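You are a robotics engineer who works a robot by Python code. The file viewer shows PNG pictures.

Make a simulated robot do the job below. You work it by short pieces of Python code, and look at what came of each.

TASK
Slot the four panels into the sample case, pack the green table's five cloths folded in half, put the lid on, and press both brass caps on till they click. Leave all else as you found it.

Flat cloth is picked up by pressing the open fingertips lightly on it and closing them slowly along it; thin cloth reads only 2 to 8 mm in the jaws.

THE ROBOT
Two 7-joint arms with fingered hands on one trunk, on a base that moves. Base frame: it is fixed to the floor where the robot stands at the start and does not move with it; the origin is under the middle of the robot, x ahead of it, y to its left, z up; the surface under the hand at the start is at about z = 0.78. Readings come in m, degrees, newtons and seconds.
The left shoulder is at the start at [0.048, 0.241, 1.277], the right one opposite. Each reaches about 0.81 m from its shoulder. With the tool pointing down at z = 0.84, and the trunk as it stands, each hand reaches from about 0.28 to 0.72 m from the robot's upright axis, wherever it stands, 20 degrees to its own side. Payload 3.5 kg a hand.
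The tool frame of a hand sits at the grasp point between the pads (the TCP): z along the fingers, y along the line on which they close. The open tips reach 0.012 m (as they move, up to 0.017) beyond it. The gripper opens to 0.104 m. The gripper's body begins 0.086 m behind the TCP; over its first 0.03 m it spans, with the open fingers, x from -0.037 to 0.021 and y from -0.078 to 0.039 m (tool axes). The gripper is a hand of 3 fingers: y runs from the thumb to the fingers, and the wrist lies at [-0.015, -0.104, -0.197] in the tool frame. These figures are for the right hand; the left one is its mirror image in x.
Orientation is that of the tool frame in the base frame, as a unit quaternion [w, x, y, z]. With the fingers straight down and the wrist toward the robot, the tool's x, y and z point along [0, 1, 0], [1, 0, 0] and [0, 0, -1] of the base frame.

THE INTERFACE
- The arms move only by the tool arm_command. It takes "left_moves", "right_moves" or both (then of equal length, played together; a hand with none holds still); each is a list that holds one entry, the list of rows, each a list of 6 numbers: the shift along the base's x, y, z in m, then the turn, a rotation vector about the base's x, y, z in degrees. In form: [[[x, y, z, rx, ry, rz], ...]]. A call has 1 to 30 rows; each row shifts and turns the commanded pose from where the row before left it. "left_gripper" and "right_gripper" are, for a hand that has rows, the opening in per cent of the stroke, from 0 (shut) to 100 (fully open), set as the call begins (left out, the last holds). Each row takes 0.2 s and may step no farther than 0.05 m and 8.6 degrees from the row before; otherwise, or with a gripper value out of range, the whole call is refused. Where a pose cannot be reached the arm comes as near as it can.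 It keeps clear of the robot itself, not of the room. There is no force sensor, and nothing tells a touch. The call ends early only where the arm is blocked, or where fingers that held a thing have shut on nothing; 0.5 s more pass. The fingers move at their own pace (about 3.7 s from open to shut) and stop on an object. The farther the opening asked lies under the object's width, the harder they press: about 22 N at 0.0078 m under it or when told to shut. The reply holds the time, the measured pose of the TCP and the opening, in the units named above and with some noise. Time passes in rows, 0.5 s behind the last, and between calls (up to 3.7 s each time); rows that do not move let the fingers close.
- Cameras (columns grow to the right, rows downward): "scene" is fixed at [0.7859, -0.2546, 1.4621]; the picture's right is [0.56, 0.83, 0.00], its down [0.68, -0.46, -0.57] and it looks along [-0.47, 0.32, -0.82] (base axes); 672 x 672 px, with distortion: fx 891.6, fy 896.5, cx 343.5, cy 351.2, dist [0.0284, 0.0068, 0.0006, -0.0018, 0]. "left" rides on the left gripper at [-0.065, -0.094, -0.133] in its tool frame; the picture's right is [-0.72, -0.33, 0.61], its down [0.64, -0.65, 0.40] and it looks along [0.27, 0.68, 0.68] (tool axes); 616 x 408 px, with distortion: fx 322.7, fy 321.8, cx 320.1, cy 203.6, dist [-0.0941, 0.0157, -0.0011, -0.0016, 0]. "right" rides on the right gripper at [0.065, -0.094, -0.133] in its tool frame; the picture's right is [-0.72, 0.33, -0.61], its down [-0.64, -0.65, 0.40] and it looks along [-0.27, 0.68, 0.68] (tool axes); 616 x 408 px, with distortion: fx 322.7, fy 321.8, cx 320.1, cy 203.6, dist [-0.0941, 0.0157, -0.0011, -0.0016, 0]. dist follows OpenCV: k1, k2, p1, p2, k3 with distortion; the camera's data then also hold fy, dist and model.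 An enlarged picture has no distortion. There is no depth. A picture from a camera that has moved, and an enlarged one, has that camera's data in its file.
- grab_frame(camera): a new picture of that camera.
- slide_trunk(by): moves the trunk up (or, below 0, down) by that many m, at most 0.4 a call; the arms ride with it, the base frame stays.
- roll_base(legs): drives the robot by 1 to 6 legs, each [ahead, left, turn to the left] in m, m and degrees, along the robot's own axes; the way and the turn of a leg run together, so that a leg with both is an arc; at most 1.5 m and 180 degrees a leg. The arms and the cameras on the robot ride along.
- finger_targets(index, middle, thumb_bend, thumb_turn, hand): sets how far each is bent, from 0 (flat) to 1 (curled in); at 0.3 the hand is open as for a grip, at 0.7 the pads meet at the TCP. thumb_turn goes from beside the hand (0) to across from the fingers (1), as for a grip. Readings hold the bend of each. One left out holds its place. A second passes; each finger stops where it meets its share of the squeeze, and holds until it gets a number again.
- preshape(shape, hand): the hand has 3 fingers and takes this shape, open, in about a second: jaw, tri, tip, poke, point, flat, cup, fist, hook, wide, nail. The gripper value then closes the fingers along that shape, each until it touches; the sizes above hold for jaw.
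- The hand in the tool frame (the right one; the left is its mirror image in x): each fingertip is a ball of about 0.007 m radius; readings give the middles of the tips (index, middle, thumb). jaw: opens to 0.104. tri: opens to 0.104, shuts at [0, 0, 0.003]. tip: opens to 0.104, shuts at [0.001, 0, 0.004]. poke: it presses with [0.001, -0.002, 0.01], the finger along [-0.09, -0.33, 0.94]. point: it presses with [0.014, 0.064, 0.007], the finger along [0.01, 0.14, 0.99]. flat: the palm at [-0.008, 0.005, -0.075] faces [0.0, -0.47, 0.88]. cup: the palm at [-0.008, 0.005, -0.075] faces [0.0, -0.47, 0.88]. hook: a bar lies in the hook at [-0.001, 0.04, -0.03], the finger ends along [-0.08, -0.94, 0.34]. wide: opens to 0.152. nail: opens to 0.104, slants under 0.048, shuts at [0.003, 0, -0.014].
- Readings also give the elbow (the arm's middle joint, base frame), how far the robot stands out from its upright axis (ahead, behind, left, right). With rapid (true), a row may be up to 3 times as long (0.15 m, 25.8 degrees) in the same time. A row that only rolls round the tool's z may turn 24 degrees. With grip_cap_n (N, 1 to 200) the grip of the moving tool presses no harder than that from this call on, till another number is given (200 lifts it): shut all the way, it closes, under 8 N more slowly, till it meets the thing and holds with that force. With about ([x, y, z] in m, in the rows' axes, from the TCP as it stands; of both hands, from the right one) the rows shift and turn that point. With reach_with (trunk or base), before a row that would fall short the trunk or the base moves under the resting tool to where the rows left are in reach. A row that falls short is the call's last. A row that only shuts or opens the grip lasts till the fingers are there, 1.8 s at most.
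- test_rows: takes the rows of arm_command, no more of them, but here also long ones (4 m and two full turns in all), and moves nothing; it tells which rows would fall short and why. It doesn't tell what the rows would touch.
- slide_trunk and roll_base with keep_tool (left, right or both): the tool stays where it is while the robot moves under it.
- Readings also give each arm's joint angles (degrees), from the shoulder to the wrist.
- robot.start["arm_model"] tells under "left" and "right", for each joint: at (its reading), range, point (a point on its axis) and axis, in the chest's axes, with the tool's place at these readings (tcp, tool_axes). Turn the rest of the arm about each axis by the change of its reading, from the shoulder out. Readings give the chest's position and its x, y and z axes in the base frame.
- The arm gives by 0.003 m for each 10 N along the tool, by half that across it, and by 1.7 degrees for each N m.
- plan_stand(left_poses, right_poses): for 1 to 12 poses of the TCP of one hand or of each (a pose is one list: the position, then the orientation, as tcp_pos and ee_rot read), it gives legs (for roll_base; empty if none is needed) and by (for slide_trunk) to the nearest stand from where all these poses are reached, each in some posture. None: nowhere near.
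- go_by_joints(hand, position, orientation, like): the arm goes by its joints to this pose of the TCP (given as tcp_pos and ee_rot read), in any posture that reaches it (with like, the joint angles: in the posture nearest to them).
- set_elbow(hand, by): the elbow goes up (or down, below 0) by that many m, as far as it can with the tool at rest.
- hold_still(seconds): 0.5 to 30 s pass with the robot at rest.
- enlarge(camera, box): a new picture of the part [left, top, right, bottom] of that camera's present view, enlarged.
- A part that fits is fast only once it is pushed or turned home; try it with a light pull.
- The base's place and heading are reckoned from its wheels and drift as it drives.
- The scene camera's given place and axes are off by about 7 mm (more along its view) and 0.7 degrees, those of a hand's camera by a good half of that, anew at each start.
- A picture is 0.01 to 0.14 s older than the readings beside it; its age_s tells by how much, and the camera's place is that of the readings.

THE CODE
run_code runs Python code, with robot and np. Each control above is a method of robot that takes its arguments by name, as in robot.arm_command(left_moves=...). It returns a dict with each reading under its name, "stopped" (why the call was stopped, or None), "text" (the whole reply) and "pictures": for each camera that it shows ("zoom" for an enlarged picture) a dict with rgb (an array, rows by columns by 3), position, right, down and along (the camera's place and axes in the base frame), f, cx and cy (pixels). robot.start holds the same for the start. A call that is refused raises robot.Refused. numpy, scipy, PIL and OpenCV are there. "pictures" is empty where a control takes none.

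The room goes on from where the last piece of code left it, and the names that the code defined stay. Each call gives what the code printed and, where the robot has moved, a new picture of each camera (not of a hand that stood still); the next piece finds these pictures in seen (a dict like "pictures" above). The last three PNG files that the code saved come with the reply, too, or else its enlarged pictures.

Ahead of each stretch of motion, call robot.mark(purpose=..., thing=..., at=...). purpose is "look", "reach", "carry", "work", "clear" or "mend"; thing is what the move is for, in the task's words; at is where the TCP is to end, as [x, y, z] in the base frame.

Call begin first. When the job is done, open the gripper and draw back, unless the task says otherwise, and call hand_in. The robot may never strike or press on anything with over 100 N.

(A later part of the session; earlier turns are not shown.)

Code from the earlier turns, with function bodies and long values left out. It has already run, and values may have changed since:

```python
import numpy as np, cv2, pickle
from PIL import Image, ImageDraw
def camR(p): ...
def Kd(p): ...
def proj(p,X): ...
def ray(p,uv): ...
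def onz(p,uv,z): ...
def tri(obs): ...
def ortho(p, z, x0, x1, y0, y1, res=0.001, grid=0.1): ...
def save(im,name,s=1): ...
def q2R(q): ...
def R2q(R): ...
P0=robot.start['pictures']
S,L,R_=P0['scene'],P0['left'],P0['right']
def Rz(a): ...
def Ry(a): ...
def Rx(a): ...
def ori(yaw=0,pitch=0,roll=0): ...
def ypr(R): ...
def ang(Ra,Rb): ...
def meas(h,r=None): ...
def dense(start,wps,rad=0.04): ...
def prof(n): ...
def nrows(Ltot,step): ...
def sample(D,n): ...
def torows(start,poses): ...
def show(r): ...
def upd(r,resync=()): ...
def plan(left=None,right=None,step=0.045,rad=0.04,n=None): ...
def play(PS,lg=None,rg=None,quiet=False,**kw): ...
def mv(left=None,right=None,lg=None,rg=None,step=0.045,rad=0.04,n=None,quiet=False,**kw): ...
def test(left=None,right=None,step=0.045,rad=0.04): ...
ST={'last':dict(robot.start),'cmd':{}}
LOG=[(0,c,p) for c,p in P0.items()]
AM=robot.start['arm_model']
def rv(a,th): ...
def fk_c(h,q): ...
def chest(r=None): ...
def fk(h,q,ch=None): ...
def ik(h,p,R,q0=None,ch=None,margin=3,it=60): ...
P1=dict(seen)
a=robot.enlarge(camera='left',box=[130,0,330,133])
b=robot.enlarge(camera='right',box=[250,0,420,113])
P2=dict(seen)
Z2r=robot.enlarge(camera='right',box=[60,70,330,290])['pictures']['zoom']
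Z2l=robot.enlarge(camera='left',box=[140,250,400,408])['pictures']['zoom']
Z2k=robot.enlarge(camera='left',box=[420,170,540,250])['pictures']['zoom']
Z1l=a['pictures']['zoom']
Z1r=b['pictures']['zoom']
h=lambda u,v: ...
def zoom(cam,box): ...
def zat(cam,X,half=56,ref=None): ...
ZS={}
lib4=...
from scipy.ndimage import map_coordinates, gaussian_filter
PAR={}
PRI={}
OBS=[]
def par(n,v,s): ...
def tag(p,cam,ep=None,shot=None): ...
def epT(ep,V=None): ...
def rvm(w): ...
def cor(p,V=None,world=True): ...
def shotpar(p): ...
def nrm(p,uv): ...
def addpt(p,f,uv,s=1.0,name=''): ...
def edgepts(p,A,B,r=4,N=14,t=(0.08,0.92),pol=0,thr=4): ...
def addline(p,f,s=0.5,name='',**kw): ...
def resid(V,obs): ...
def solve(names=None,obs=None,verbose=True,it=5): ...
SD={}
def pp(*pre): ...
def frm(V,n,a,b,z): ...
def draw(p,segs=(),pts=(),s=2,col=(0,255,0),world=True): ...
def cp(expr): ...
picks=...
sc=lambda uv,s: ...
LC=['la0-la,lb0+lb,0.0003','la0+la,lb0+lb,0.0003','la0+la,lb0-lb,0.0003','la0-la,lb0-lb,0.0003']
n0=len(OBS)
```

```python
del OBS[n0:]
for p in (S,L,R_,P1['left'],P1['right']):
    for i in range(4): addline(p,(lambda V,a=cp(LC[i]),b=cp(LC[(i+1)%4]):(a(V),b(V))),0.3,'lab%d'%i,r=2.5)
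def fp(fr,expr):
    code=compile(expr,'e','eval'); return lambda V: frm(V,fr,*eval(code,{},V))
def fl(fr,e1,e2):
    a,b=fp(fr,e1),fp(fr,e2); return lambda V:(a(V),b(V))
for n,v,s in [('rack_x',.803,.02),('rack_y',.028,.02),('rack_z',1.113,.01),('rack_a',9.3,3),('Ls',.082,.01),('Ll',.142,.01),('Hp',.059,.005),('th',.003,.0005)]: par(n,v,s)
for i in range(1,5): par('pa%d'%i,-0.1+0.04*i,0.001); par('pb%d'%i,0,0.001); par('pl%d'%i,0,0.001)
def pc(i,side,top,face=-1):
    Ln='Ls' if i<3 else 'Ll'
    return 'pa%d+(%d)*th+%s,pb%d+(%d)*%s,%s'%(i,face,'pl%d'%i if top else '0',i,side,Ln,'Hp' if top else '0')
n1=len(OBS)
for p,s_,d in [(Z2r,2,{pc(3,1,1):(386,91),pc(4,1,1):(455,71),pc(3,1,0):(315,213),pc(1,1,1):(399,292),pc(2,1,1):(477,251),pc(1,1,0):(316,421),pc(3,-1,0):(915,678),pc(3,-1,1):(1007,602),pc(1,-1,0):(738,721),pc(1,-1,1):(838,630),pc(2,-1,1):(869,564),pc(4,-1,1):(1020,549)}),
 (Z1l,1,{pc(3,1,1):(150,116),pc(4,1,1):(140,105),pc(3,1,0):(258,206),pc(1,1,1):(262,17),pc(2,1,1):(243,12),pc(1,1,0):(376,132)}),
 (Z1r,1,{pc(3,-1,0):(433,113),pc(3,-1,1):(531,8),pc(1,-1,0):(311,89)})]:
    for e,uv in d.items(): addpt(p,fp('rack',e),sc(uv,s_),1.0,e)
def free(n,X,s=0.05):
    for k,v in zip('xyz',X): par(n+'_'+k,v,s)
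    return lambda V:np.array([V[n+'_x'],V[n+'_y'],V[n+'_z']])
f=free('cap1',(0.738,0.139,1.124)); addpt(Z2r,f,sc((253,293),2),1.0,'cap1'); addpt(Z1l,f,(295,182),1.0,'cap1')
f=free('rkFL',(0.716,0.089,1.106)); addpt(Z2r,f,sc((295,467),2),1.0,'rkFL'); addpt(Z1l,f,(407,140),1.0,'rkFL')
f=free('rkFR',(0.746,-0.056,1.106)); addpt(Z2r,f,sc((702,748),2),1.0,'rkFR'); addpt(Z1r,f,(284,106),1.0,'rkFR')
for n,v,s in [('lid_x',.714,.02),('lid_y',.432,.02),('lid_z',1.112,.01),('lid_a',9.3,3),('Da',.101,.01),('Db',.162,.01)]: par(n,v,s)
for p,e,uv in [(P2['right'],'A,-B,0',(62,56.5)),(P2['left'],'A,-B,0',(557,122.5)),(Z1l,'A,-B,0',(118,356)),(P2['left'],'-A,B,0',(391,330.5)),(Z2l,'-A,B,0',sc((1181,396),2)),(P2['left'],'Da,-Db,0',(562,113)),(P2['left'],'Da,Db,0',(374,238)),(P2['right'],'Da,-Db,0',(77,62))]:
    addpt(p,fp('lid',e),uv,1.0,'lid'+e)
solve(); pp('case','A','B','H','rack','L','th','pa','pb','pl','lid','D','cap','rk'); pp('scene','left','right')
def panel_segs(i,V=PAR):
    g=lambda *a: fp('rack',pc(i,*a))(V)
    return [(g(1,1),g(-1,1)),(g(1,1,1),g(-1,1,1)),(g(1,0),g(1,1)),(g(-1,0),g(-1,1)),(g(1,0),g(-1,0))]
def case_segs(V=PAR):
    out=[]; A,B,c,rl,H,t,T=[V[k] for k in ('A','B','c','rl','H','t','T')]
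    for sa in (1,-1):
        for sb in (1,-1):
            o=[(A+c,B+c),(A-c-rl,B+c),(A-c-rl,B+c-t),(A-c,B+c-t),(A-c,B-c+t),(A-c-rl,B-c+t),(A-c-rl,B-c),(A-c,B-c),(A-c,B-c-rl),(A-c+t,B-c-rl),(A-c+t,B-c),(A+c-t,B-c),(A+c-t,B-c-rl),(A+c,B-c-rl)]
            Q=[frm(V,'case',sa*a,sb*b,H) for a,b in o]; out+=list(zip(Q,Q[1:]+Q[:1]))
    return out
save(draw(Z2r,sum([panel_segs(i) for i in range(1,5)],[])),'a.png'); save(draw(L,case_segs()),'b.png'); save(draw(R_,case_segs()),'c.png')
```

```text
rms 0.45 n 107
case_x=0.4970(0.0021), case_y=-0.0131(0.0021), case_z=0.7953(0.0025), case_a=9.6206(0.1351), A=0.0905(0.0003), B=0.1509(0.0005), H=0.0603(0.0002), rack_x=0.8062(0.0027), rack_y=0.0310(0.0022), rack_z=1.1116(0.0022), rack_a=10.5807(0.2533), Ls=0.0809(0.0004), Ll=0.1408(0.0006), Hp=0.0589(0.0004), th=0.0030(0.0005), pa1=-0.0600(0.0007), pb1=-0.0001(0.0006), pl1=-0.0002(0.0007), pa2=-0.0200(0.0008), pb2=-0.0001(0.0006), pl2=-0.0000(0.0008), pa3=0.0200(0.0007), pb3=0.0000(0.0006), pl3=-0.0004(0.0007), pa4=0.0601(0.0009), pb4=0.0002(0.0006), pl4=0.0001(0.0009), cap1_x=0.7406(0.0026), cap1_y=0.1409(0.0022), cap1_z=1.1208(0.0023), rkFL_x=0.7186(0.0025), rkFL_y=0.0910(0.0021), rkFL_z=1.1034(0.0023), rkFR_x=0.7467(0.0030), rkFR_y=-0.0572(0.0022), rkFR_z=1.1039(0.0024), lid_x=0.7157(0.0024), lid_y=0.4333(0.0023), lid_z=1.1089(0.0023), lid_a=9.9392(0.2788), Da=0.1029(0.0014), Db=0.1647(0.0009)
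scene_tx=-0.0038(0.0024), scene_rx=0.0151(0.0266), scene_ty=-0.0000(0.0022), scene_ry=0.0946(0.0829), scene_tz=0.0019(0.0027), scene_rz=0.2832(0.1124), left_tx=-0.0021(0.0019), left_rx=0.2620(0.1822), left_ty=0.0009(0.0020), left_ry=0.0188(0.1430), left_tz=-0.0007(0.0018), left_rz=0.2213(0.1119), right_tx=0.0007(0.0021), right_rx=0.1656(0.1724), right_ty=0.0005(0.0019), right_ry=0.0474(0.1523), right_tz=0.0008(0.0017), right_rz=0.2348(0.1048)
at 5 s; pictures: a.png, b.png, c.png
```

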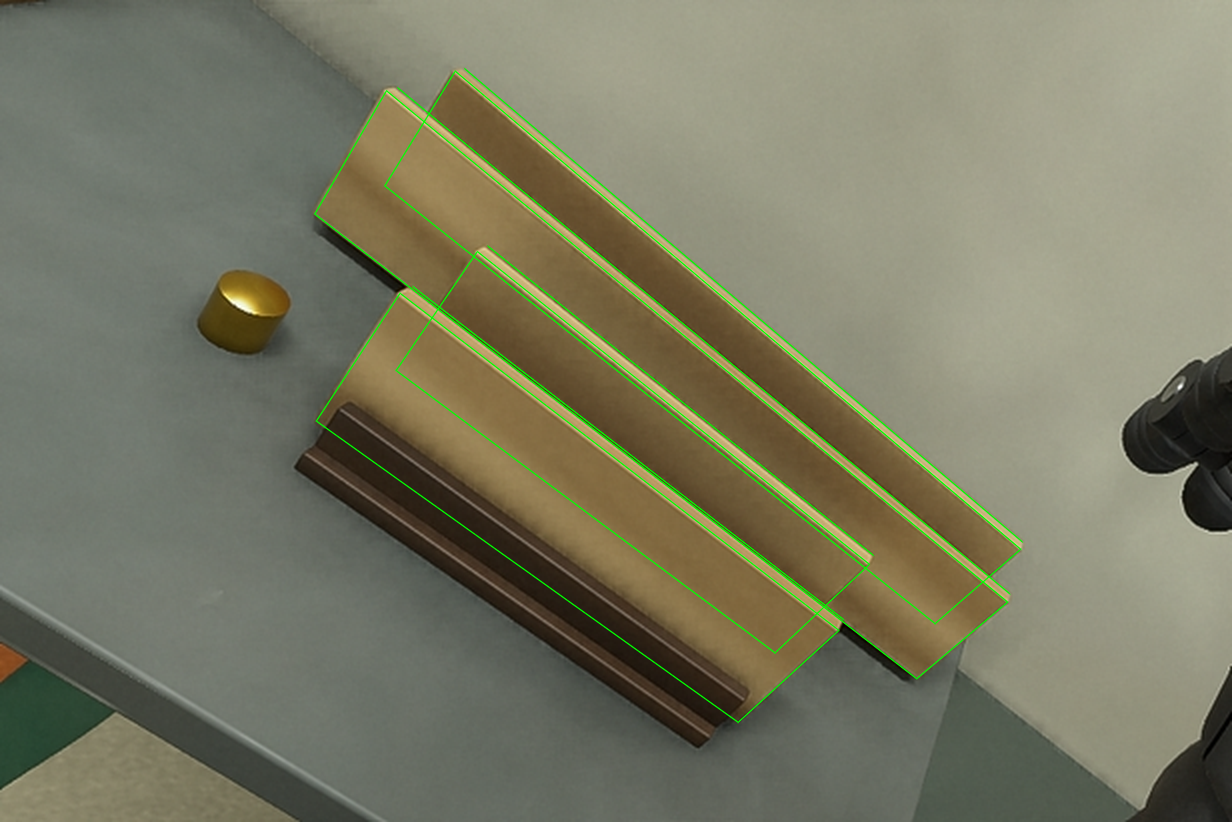

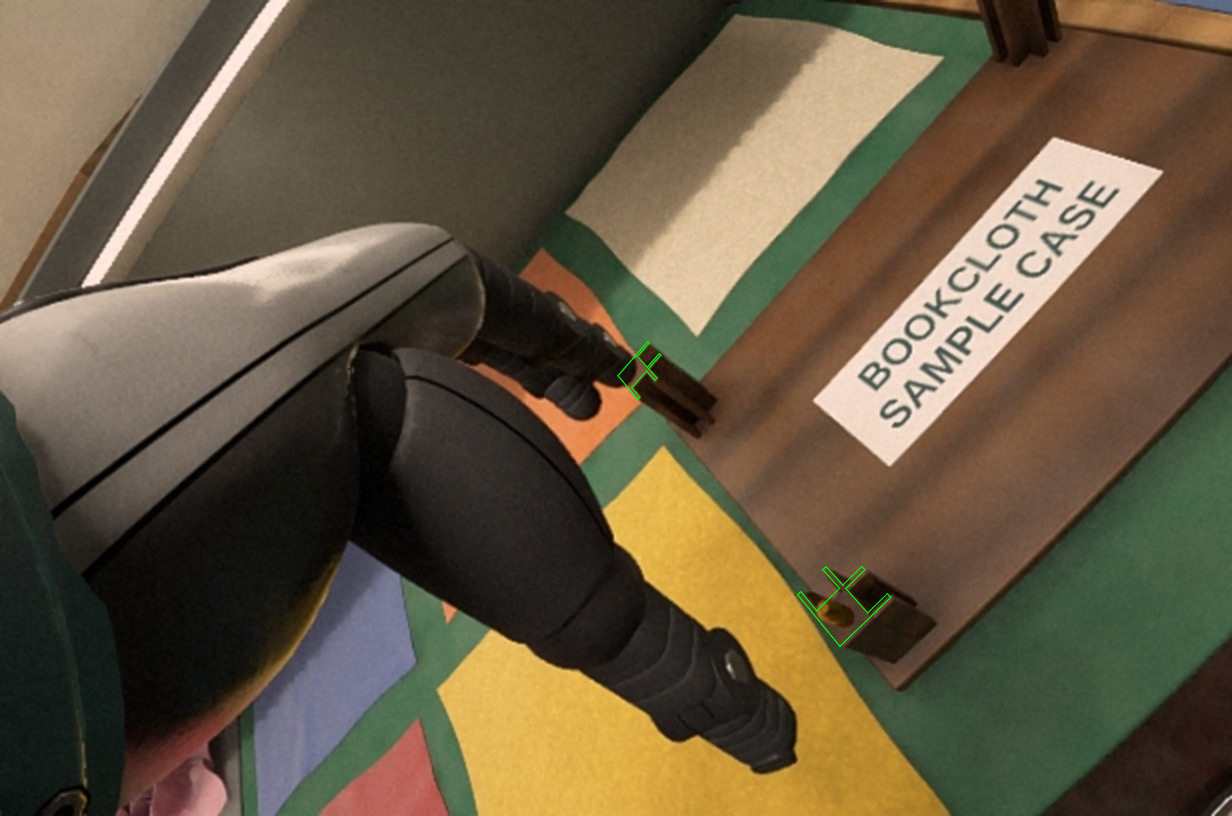

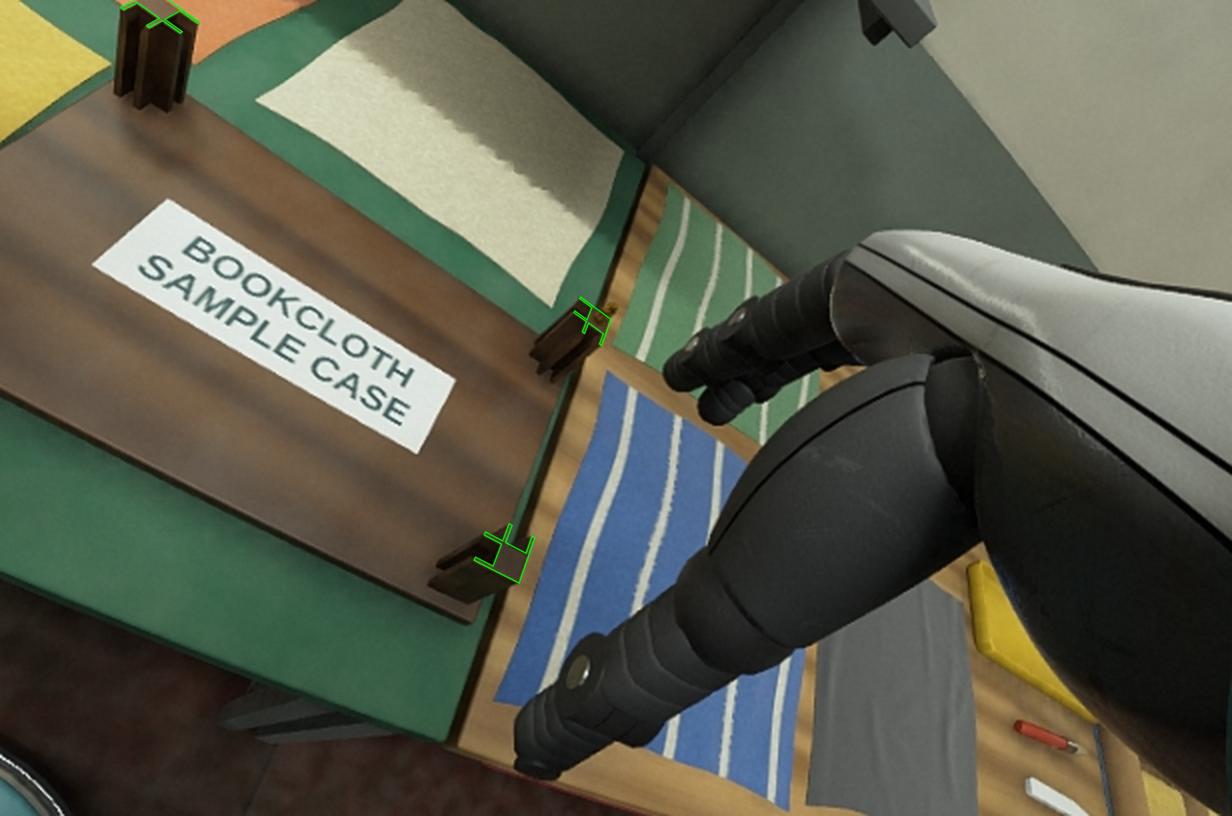

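```python
Sc,Lc,Rc,L1,R1=[cor(p) for p in (S,L,R_,P1['left'],P1['right'])]
TA=9.8
def uv_(X): return np.asarray(X)@Rz(TA)
def xy_(u,v,z=0): return Rz(TA)@np.array([u,v,z])
print('corner',tri([(Sc,(112,443)),(Rc,(223,370)),(R1,(183,374))]))
print('yellow NR',tri([(Sc,(414.5,232.5)),(L1,(510,405))]), 'cream',tri([(Lc,(348.5,168)),(Rc,(128.5,50)),(L1,(397,209)),(R1,(110,115))]),tri([(Lc,(471.5,28.5)),(Rc,(276.5,153)),(L1,(498,97.5)),(R1,(235,193))]))
print('edge',uv_(onz(Sc,[(125,433),(300,301),(480,168),(670,29)],0.782)))
print('leg R0',[uv_(onz(Rc,[(111,361),(130,369),(150,359)],z)) for z in (0.0,0.1)])
print('leg',tri([(Rc,(110,361)),(R1,(104,361))]))
print('base disc',[onz(Sc,[(64,410),(72,360),(95,315),(250,266),(280,277),(300,294),(116,317),(268,288)],z) for z in (0.15,0.2,0.25)])
print('shelf',uv_(tri([(cor(P2['right']),(247,372)),(cor(Z1r),(416,360)),(Sc,(412,571))])[0]),uv_(onz(cor(Z2r),[sc((250,0),2),sc((370,97),2),sc((0,590),2)],1.1035)))
print('case',uv_(frm(PAR,'case',0,0,0)),'rack',uv_(frm(PAR,'rack',0,0,0)),'lid',uv_(frm(PAR,'lid',0,0,0)))
z=zoom('scene',[30,0,366,480])
im=np.clip((R_['rgb'][300:408,60:260]/255.)**0.55*255,0,255); save(im,'a.png',5)
im=np.clip((P1['right']['rgb'][300:408,0:260]/255.)**0.55*255,0,255); save(im,'b.png',4)
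save(np.clip((z['rgb']/255.)**0.6*255,0,255),'c.png',1.5)
```

```text
corner (array([ 0.3628, -0.2184,  0.7826]), [[-3.2, 0.3], [0.4, 0.2], [-1.5, -1.7]])
yellow NR (array([0.3072, 0.1472, 0.7739]), [[-1.2, 0.2], [-1.2, -0.1]]) cream (array([0.6232, 0.1218, 0.7827]), [[0.8, -0.3], [-0.7, 0.3], [-0.5, -0.4], [-0.2, -0.4]]) (array([ 0.6652, -0.1241,  0.7845]), [[0.5, -0.3], [-0.8, 0.2], [-0.2, -0.3], [0.3, -0.3]])
edge [[ 0.3213 -0.2609  0.782 ]
 [ 0.3183 -0.0548  0.782 ]
 [ 0.3176  0.2056  0.782 ]
 [ 0.3188  0.5514  0.782 ]]
leg R0 [array([[ 0.3486, -0.2471,  0.    ],
       [ 0.3459, -0.3054,  0.    ],
       [ 0.3898, -0.3457,  0.    ]]), array([[ 0.3415, -0.2373,  0.1   ],
       [ 0.3391, -0.2905,  0.1   ],
       [ 0.3791, -0.3273,  0.1   ]])]
leg (array([ 0.3806, -0.1752,  0.0659]), [[0.1, -0.9], [-0.1, 0.8]])
base disc [array([[-0.1296, -0.2176,  0.15  ],
       [-0.2167, -0.1646,  0.15  ],
       [-0.2851, -0.0892,  0.15  ],
       [-0.2291,  0.205 ,  0.15  ],
       [-0.1745,  0.2386,  0.15  ],
       [-0.1192,  0.2485,  0.15  ],
       [-0.2599, -0.0594,  0.15  ],
       [-0.1644,  0.2062,  0.15  ]]), array([[-0.0948, -0.2191,  0.2   ],
       [-0.1786, -0.1681,  0.2   ],
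       [-0.2444, -0.0956,  0.2   ],
       [-0.1905,  0.1874,  0.2   ],
       [-0.138 ,  0.2197,  0.2   ],
       [-0.0848,  0.2293,  0.2   ],
       [-0.2201, -0.0669,  0.2   ],
       [-0.1283,  0.1885,  0.2   ]]), array([[-0.06  , -0.2206,  0.25  ],
       [-0.1404, -0.1716,  0.25  ],
       [-0.2036, -0.102 ,  0.25  ],
       [-0.1519,  0.1697,  0.25  ],
       [-0.1015,  0.2008,  0.25  ],
       [-0.0504,  0.21  ,  0.25  ],
       [-0.1803, -0.0745,  0.25  ],
       [-0.0921,  0.1708,  0.25  ]])]
shelf [ 0.647  -0.2717  1.1003] [[ 0.9079  0.1309  1.1035]
 [ 0.9093  0.0771  1.1035]
 [ 0.6413 -0.0198  1.1035]]
case [ 0.4875 -0.0975  0.7953] rack [ 0.7997 -0.1066  1.1116] lid [0.779  0.3052 1.1089]
at 5 s; pictures: a.png, b.png, c.png
```

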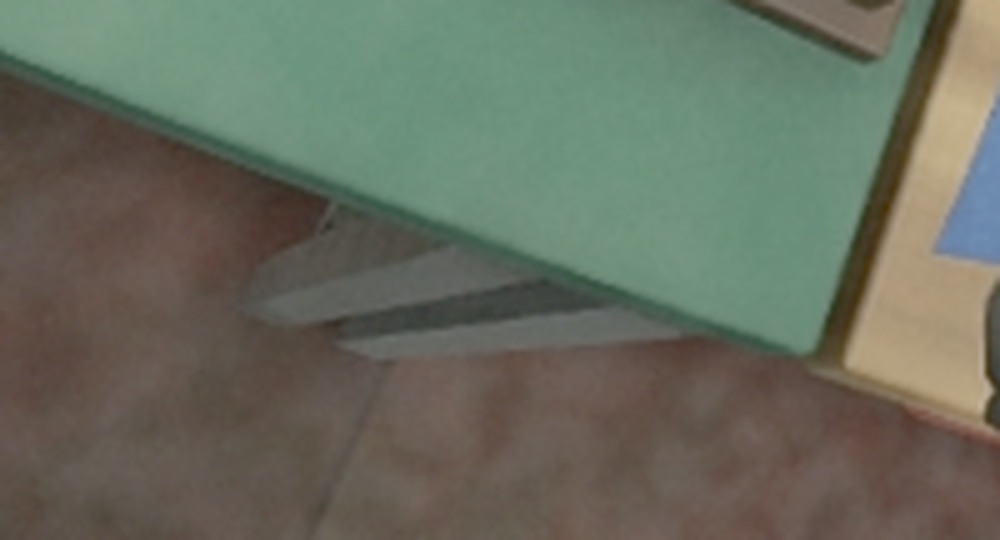

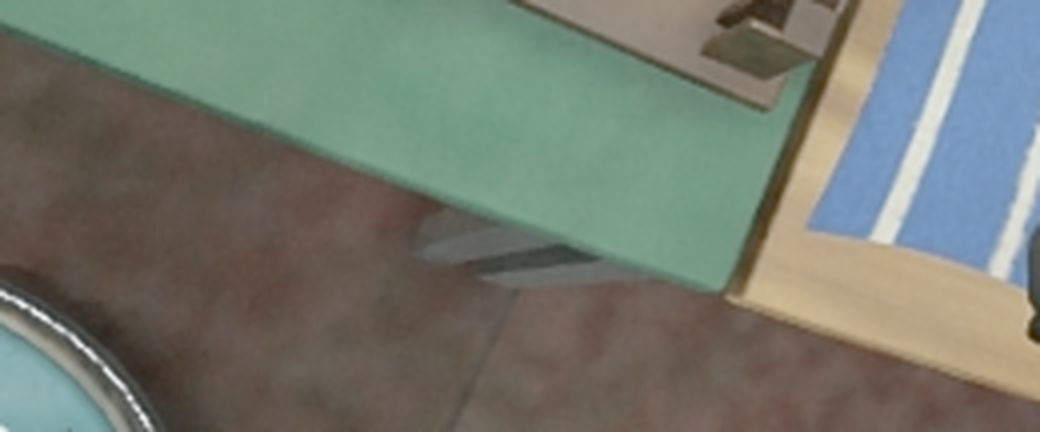

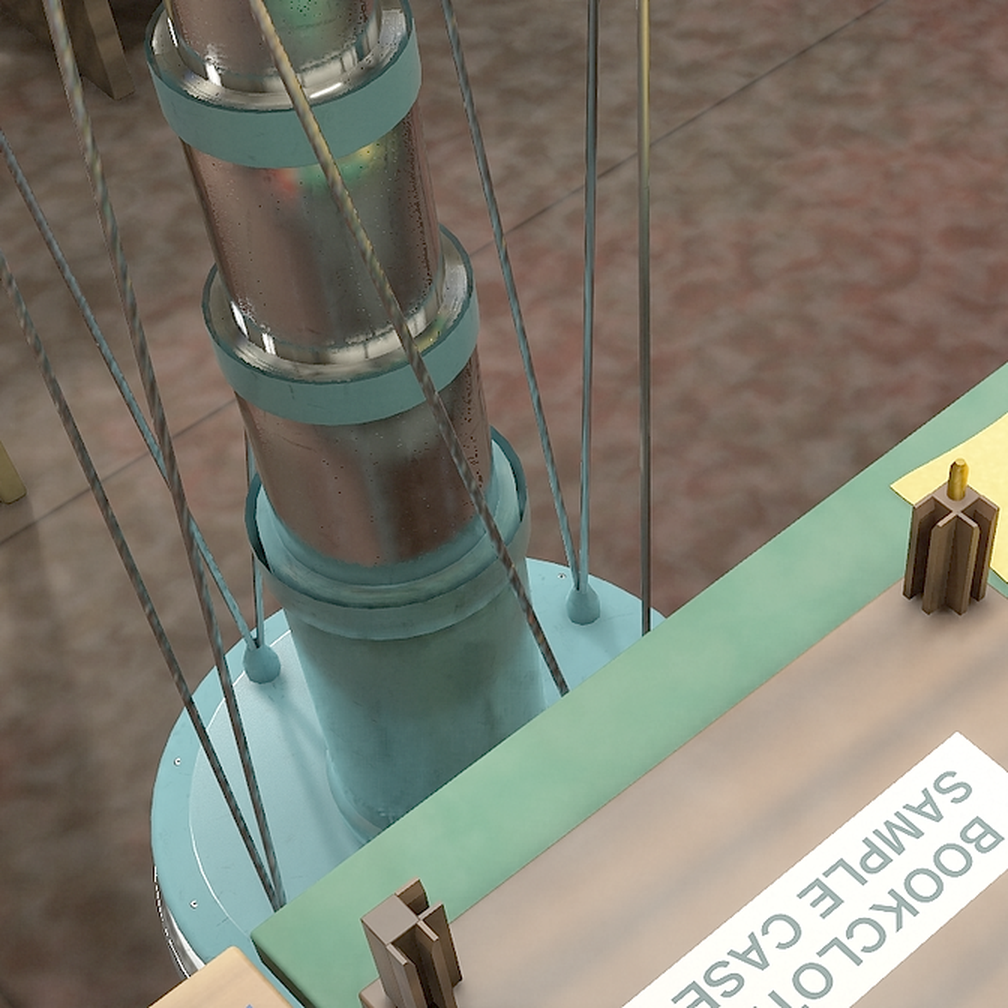

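```python
def chest_at(u,v,yaw,z):
    dx=np.interp(z,[1.1,1.278,1.428,1.66],[0.08,0.025,0.003,0.0]); pt=np.interp(z,[1.1,1.278,1.428,1.66],[12,4.4,0.5,0])
    Rb=Rz(TA+yaw); return xy_(u,v,z)+Rb@np.array([dx,0,0]), Rb@Ry(pt)
print(ST['last']['chest axes'])
GD=0.019
def pickpose(i,dz=0,V=PAR): return frm(V,'rack',V['pa%d'%i],V['pb%d'%i],V['Hp']-GD+dz), ori(V['rack_a'])
def slotpose(k,dz=0,V=PAR):
    a,b,y={'F':(V['A'],0,0),'N':(-V['A'],0,0),'L':(0,V['B'],90),'R':(0,-V['B'],90)}[k]
    return frm(V,'case',a,b,V['Hp']-GD+dz), ori(V['case_a']+y)
poses=[pickpose(1),pickpose(4),pickpose(4,0.06),(xy_(0.53,-0.1,1.2),ori(TA)),slotpose('F'),slotpose('N'),slotpose('N',0.08),slotpose('L'),slotpose('R'),slotpose('R',0.08)]
rg=np.array(AM['right']['range'])
for u,v,yaw,z in [(0.15,0.1,0,1.43),(0.15,0.05,0,1.43),(0.14,0.1,15,1.43),(0.13,0.1,25,1.43),(0.15,0.1,0,1.38),(0.13,0.12,15,1.40)]:
    ch=chest_at(u,v,yaw,z); out=[]
    for p,R in poses:
        q,e,a_,pts=ik('right',p,R,q0=[40,20,-20,90,0,-70,20],ch=ch)
        out.append('%.0f/%.0f/%.0f'%(e*1000,q[3],np.minimum(q-rg[:,0],rg[:,1]-q).min()))
    print((u,v,yaw,z),out)
```

```text
[[0.9999, 0.0, -0.0171], [0.0, 1.0, -0.0001], [0.0171, 0.0001, 0.9999]]
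(0.15, 0.1, 0, 1.43) ['0/84/30', '4/11/9', '0/13/11', '0/139/5', '0/74/37', '0/100/41', '0/120/24', '0/63/40', '0/45/43', '0/72/46']
(0.15, 0.05, 0, 1.43) ['0/82/30', '7/11/9', '3/11/9', '0/137/7', '0/72/32', '0/99/38', '0/118/26', '0/58/33', '0/55/53', '0/79/50']
(0.14, 0.1, 15, 1.43) ['0/100/26', '0/57/43', '0/60/35', '59/141/3', '0/84/43', '0/104/30', '0/124/20', '0/77/54', '0/58/56', '0/81/49']
(0.13, 0.1, 25, 1.43) ['0/107/25', '0/69/38', '0/72/30', '95/141/3', '0/89/46', '0/105/23', '0/125/17', '0/83/61', '0/61/46', '0/83/27']
(0.15, 0.1, 0, 1.38) ['0/88/23', '0/28/26', '0/28/26', '2/141/3', '0/89/40', '0/114/30', '0/132/12', '0/80/45', '0/66/48', '0/84/44']
(0.13, 0.12, 15, 1.4) ['0/99/24', '0/56/40', '0/57/33', '53/141/3', '0/91/47', '0/111/27', '0/130/14', '0/85/59', '0/62/53', '0/83/46']
at 5 s; pictures: none, as the robot has not moved
```

```python
def leg_to(u,v,yaw):
    x,y,hd=ST['last']['robot x, y, heading']; Re,te=epT(ST['ep']); tgt=Re.T@(xy_(u,v)-te); dth=TA+yaw-PAR.get('e%d_a'%ST['ep'],0)-hd
    d=Rz(-hd)@(tgt-np.array([x,y,0])); t=np.radians(dth)
    w=Rz(-dth/2)@d*(1 if abs(t)<1e-6 else (t/2)/np.sin(t/2)); return [float(w[0]),float(w[1]),float(dth)]
def new_epoch(st=0.01,sa=0.7):
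    e=ST['ep']; ST['ep']=e+1
    for k,s_ in (('x',st),('y',st),('z',0.0003),('a',sa)): par('e%d_%s'%(e+1,k),PAR.get('e%d_%s'%(e,k),0),s_)
def roll(u,v,yaw,**kw):
    lg=leg_to(u,v,yaw); print('leg',np.round(lg,3)); r=robot.roll_base(legs=[lg],**kw); new_epoch(); upd(r,resync=('left','right')); show(r)
    print([l for l in r['text'].split('\n') if l.split(':')[0] not in r]); x,y,hd=r['robot x, y, heading']; print('base uv',uv_([x,y,0]),hd-TA, r['stands out']); return r
robot.mark(purpose='reach',thing='the panels in the rack',at=[0.72,0.23,1.31])
r=roll(0.145,0.10,9)
```

```text
leg [ 0.141  0.1   18.9  ]
t 6.7 stopped: None base [0.124, 0.1184, 18.9] chest [0.1287, 0.1236, 1.4286]
  left [0.4494 0.7082 1.3098] ypr [38.7 25.  -0. ] w 0.1038 err mm [0. 0. 0.] deg 0.0 J [27.7, 32.6, 14.7, 119.7, 17.7, -90.1, 14.3] elb [0.144, 0.56, 1.217]
  right [0.7164 0.2403 1.3097] ypr [28.3 20.   0.2] w 0.1038 err mm [0. 0. 0.] deg 0.0 J [58.9, 12.3, -37.1, 96.1, 16.9, -84.8, 32.2] elb [0.491, -0.058, 1.289]
[]
base uv [0.1423 0.0956 0.    ] 9.099999999999998 [0.67, 0.24, 0.49, 0.36]
at 7 s; pictures: scene, right, left
```

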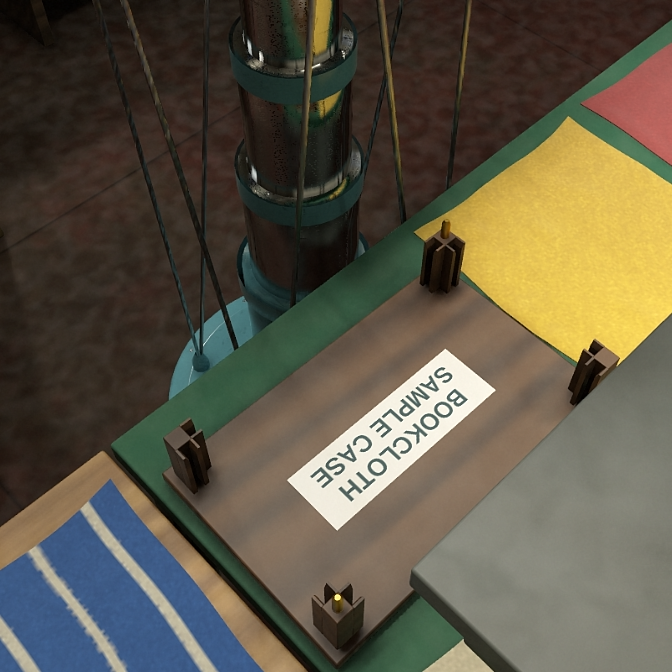

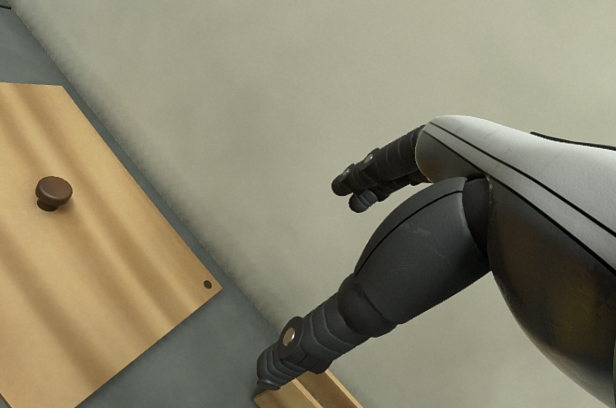

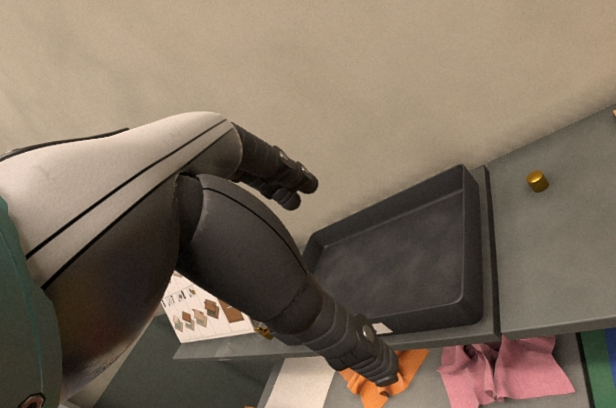

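```python
def snap():
    out={}
    for c,p in seen.items(): out[c]=tag(dict(p),c); LAST[c]=out[c]
    return out
LAST={}
def zoom(cam,box): return tag(robot.enlarge(camera=cam,box=[int(x) for x in box])['pictures']['zoom'],cam)
def zat(cam,X,half=56):
    ref=cor(LAST[cam]); u,v=proj(ref,X); H,W=ref['rgb'].shape[:2]; hv=half*H/W
    u=np.clip(u,half,W-half); v=np.clip(v,hv,H-hv)
    return zoom(cam,[u-half,v-hv,u+half,v+hv])
P3=snap()
z=zoom('left',[150,265,300,365]); save(z['rgb'],'a.png',2)
Z3c=zoom('left',[486,147,590,216]); save(Z3c['rgb'],'b.png',1.5)
Z3k=zoom('right',[2,158,106,227]); save(Z3k['rgb'],'c.png',1.5)
```

```text
at 7 s; pictures: a.png, b.png, c.png
```

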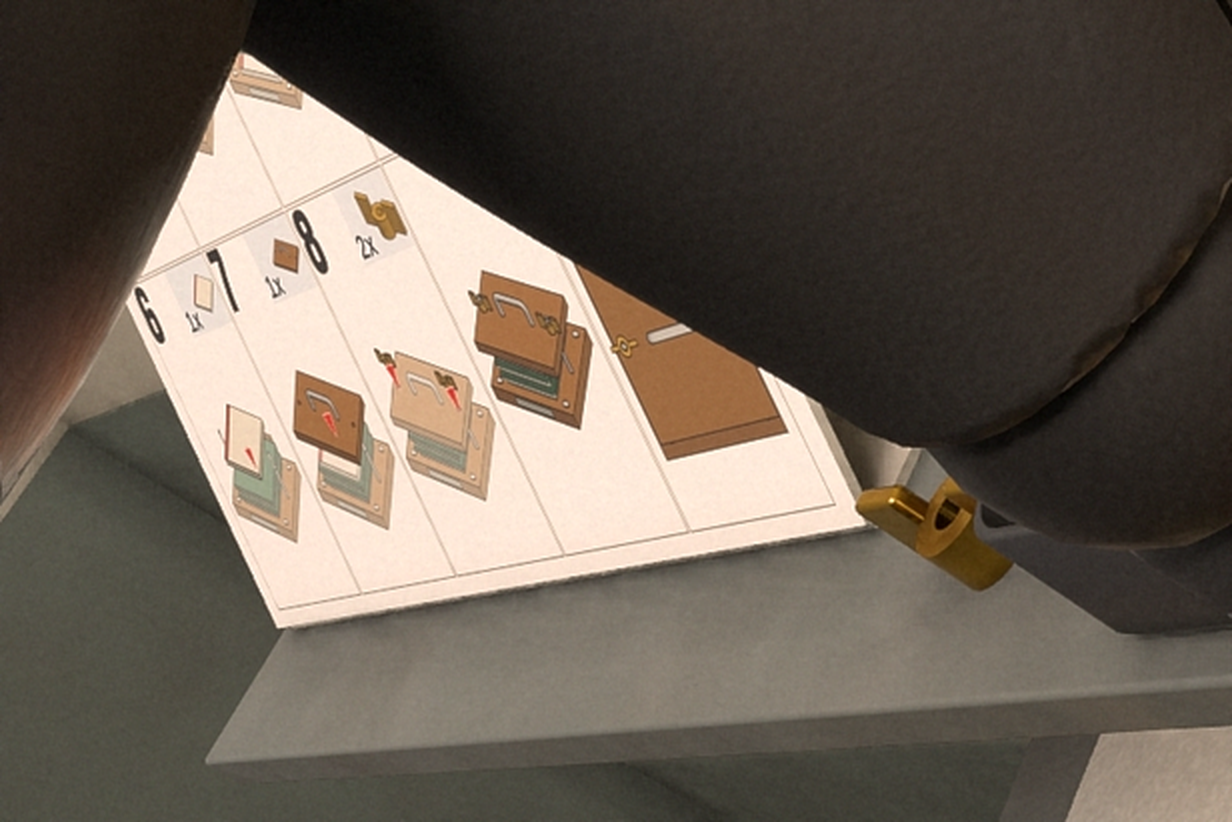

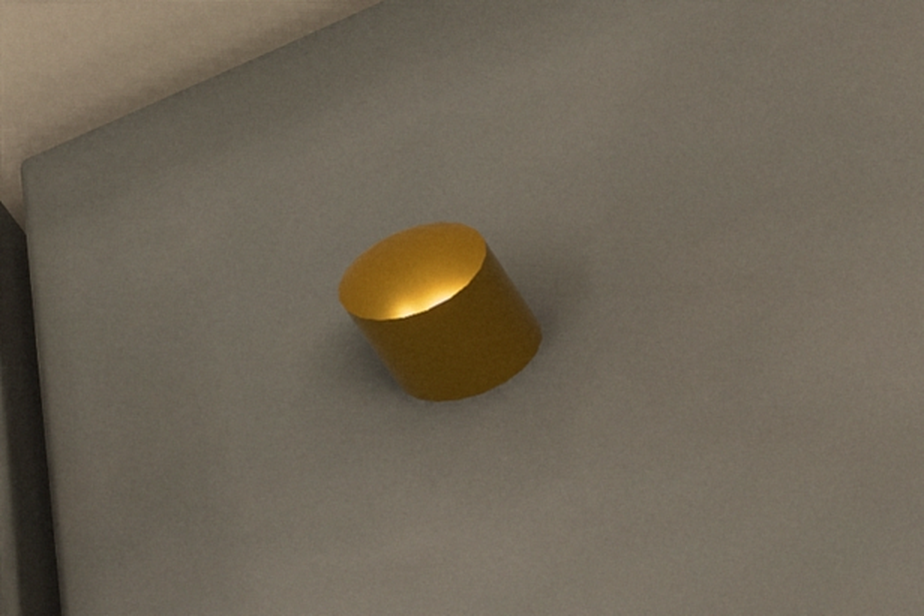

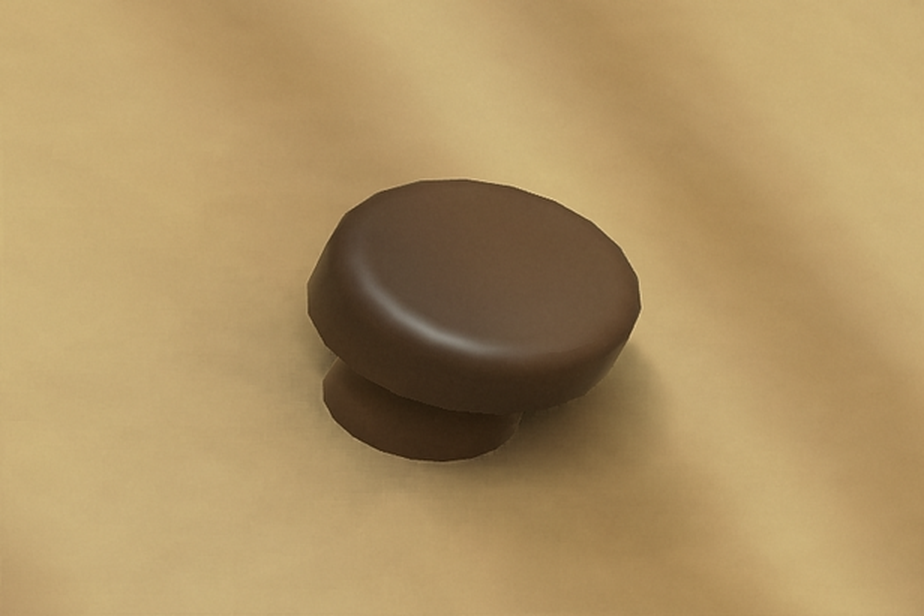

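```python
for e,uv in [('A,-B,0',(207.5,284.5)),('Da,-Db,0',(222,289)),('Da,Db,0',(62,85))]: addpt(P3['right'],fp('lid',e),uv,0.8,'lid'+e)
def epn(e=None): return ['e%d_%s'%(ST['ep'] if e is None else e,k) for k in 'xyza']
solve(epn(),[o for o in OBS if o['p']['ep']==1]); pp('e1')
def W2B(p,R):
    Re,te=epT(ST['ep']); return Re.T@(np.array(p,float)-te), Re.T@R
def B2W(p,R):
    Re,te=epT(ST['ep']); return Re@np.array(p,float)+te, Re@R
def U(u,v,z,yaw=0,pitch=0,roll=0): return W2B(xy_(u,v,z),ori(TA+yaw,pitch,roll))
def cur(h):
    p,R=B2W(*ST['cmd'][h]); return uv_(p), ypr(R)-np.array([TA,0,0])
RR=[W2B(*pickpose(1,0.065))]; LL=[U(0.44,0.27,1.0)]
r=test(LL,RR)
if 'every row' in r['text']:
    p=RR[-1][0]; robot.mark(purpose='reach',thing='the first short panel',at=p.tolist())
    mv(LL,RR,rg=22)
```

```text
rms 0.34 n 3
e1_x=0.0036(0.0014), e1_y=-0.0010(0.0014), e1_z=-0.0000(0.0003), e1_a=0.5027(0.2054)
13 rows: every row is in reach
left fingertips at the last pose, as now bent (base frame): [[0.444, 0.345, 0.998], [0.442, 0.362, 0.997], [0.328, 0.332, 0.999]]
right fingertips at the last pose, as now bent (base frame): [[0.798, 0.034, 1.214], [0.802, 0.017, 1.213], [0.684, 0.007, 1.215]]
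t 9.7 stopped: None base [0.1243, 0.1187, 18.9] chest [0.1283, 0.1221, 1.4284]
  left [0.3863 0.3417 1.0007] ypr [9.4 0.1 0.1] w 0.1038 err mm [ 0.2 -1.3  0.7] deg 0.2 J [-11.1, 13.8, -27.9, 126.5, -7.7, -74.8, 22.5] elb [0.015, 0.4, 1.133]
  right [0.742  0.0176 1.2164] ypr [10.  -0.  -0.2] w 0.0242 err mm [-0.9 -1.2 -0.1] deg 0.2 J [46.5, 32.2, -22.5, 97.8, 28.0, -95.2, 29.9] elb [0.468, -0.175, 1.264]
at 10 s; pictures: scene, right, left
```

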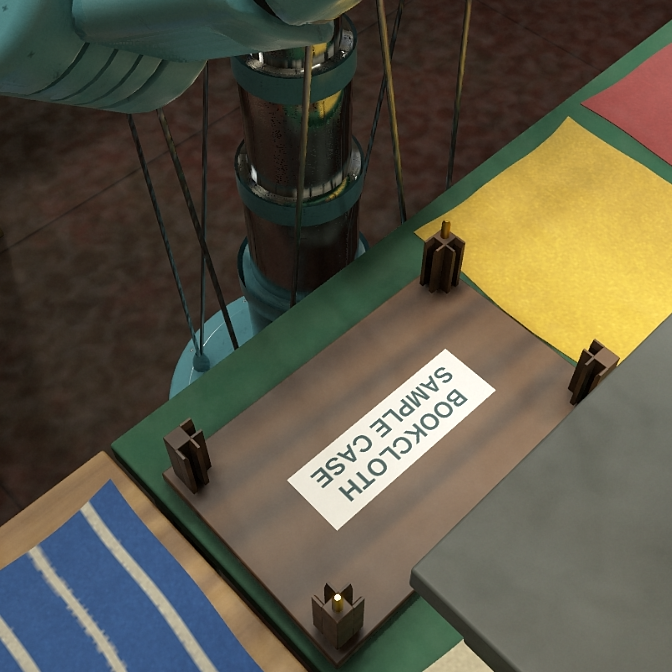

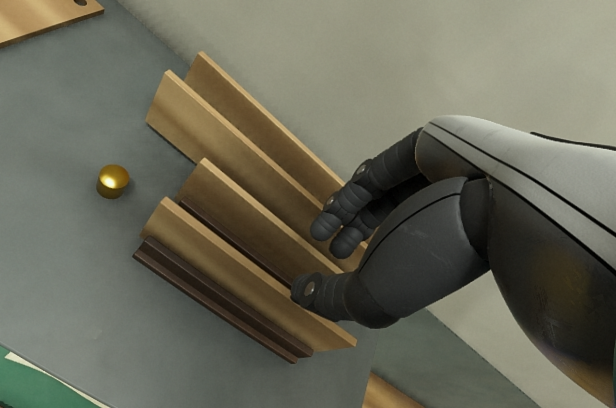

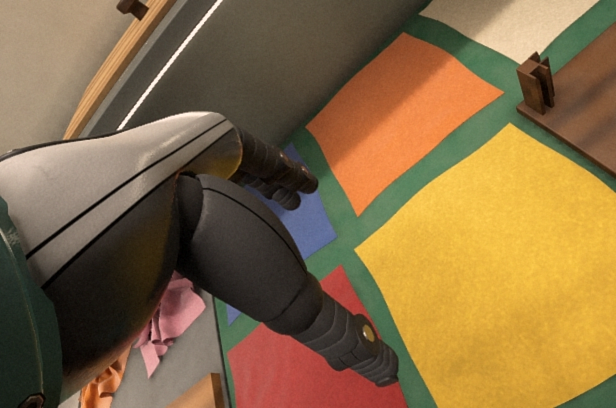

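```python
P4=snap()
Z4=zoom('right',[90,40,380,372]); Z4l=zoom('left',[484,46,588,115])
Z4b=zoom('right',[120,140,250,270]); Z4c=zoom('right',[270,270,390,375])
save(draw(Z4b,[],[],2),'a.png'); save(draw(Z4c,[],[],2),'b.png'); save(draw(Z4l,case_segs(),[],2),'c.png')
for Z in (Z4b,Z4c):
    print([(pc(i,s_,t_,f_),((proj(cor(Z),fp('rack',pc(i,s_,t_,f_))(PAR))+.5)*2-.5).round()) for i,s_,t_,f_ in [(1,1,1,-1),(1,1,1,1),(2,1,1,-1),(1,-1,1,-1),(1,-1,0,-1)]])
```

```text
[('pa1+(-1)*th+pl1,pb1+(1)*Ls,Hp', array([444., 395.])), ('pa1+(1)*th+pl1,pb1+(1)*Ls,Hp', array([488., 353.])), ('pa2+(-1)*th+pl2,pb2+(1)*Ls,Hp', array([705., 145.])), ('pa1+(-1)*th+pl1,pb1+(-1)*Ls,Hp', array([1667., 1313.])), ('pa1+(-1)*th+0,pb1+(-1)*Ls,0', array([1365., 1348.]))]
[('pa1+(-1)*th+pl1,pb1+(1)*Ls,Hp', array([-700., -502.])), ('pa1+(1)*th+pl1,pb1+(1)*Ls,Hp', array([-647., -553.])), ('pa2+(-1)*th+pl2,pb2+(1)*Ls,Hp', array([-382., -806.])), ('pa1+(-1)*th+pl1,pb1+(-1)*Ls,Hp', array([791., 619.])), ('pa1+(-1)*th+0,pb1+(-1)*Ls,0', array([422., 661.]))]
at 10 s; pictures: a.png, b.png, c.png
```

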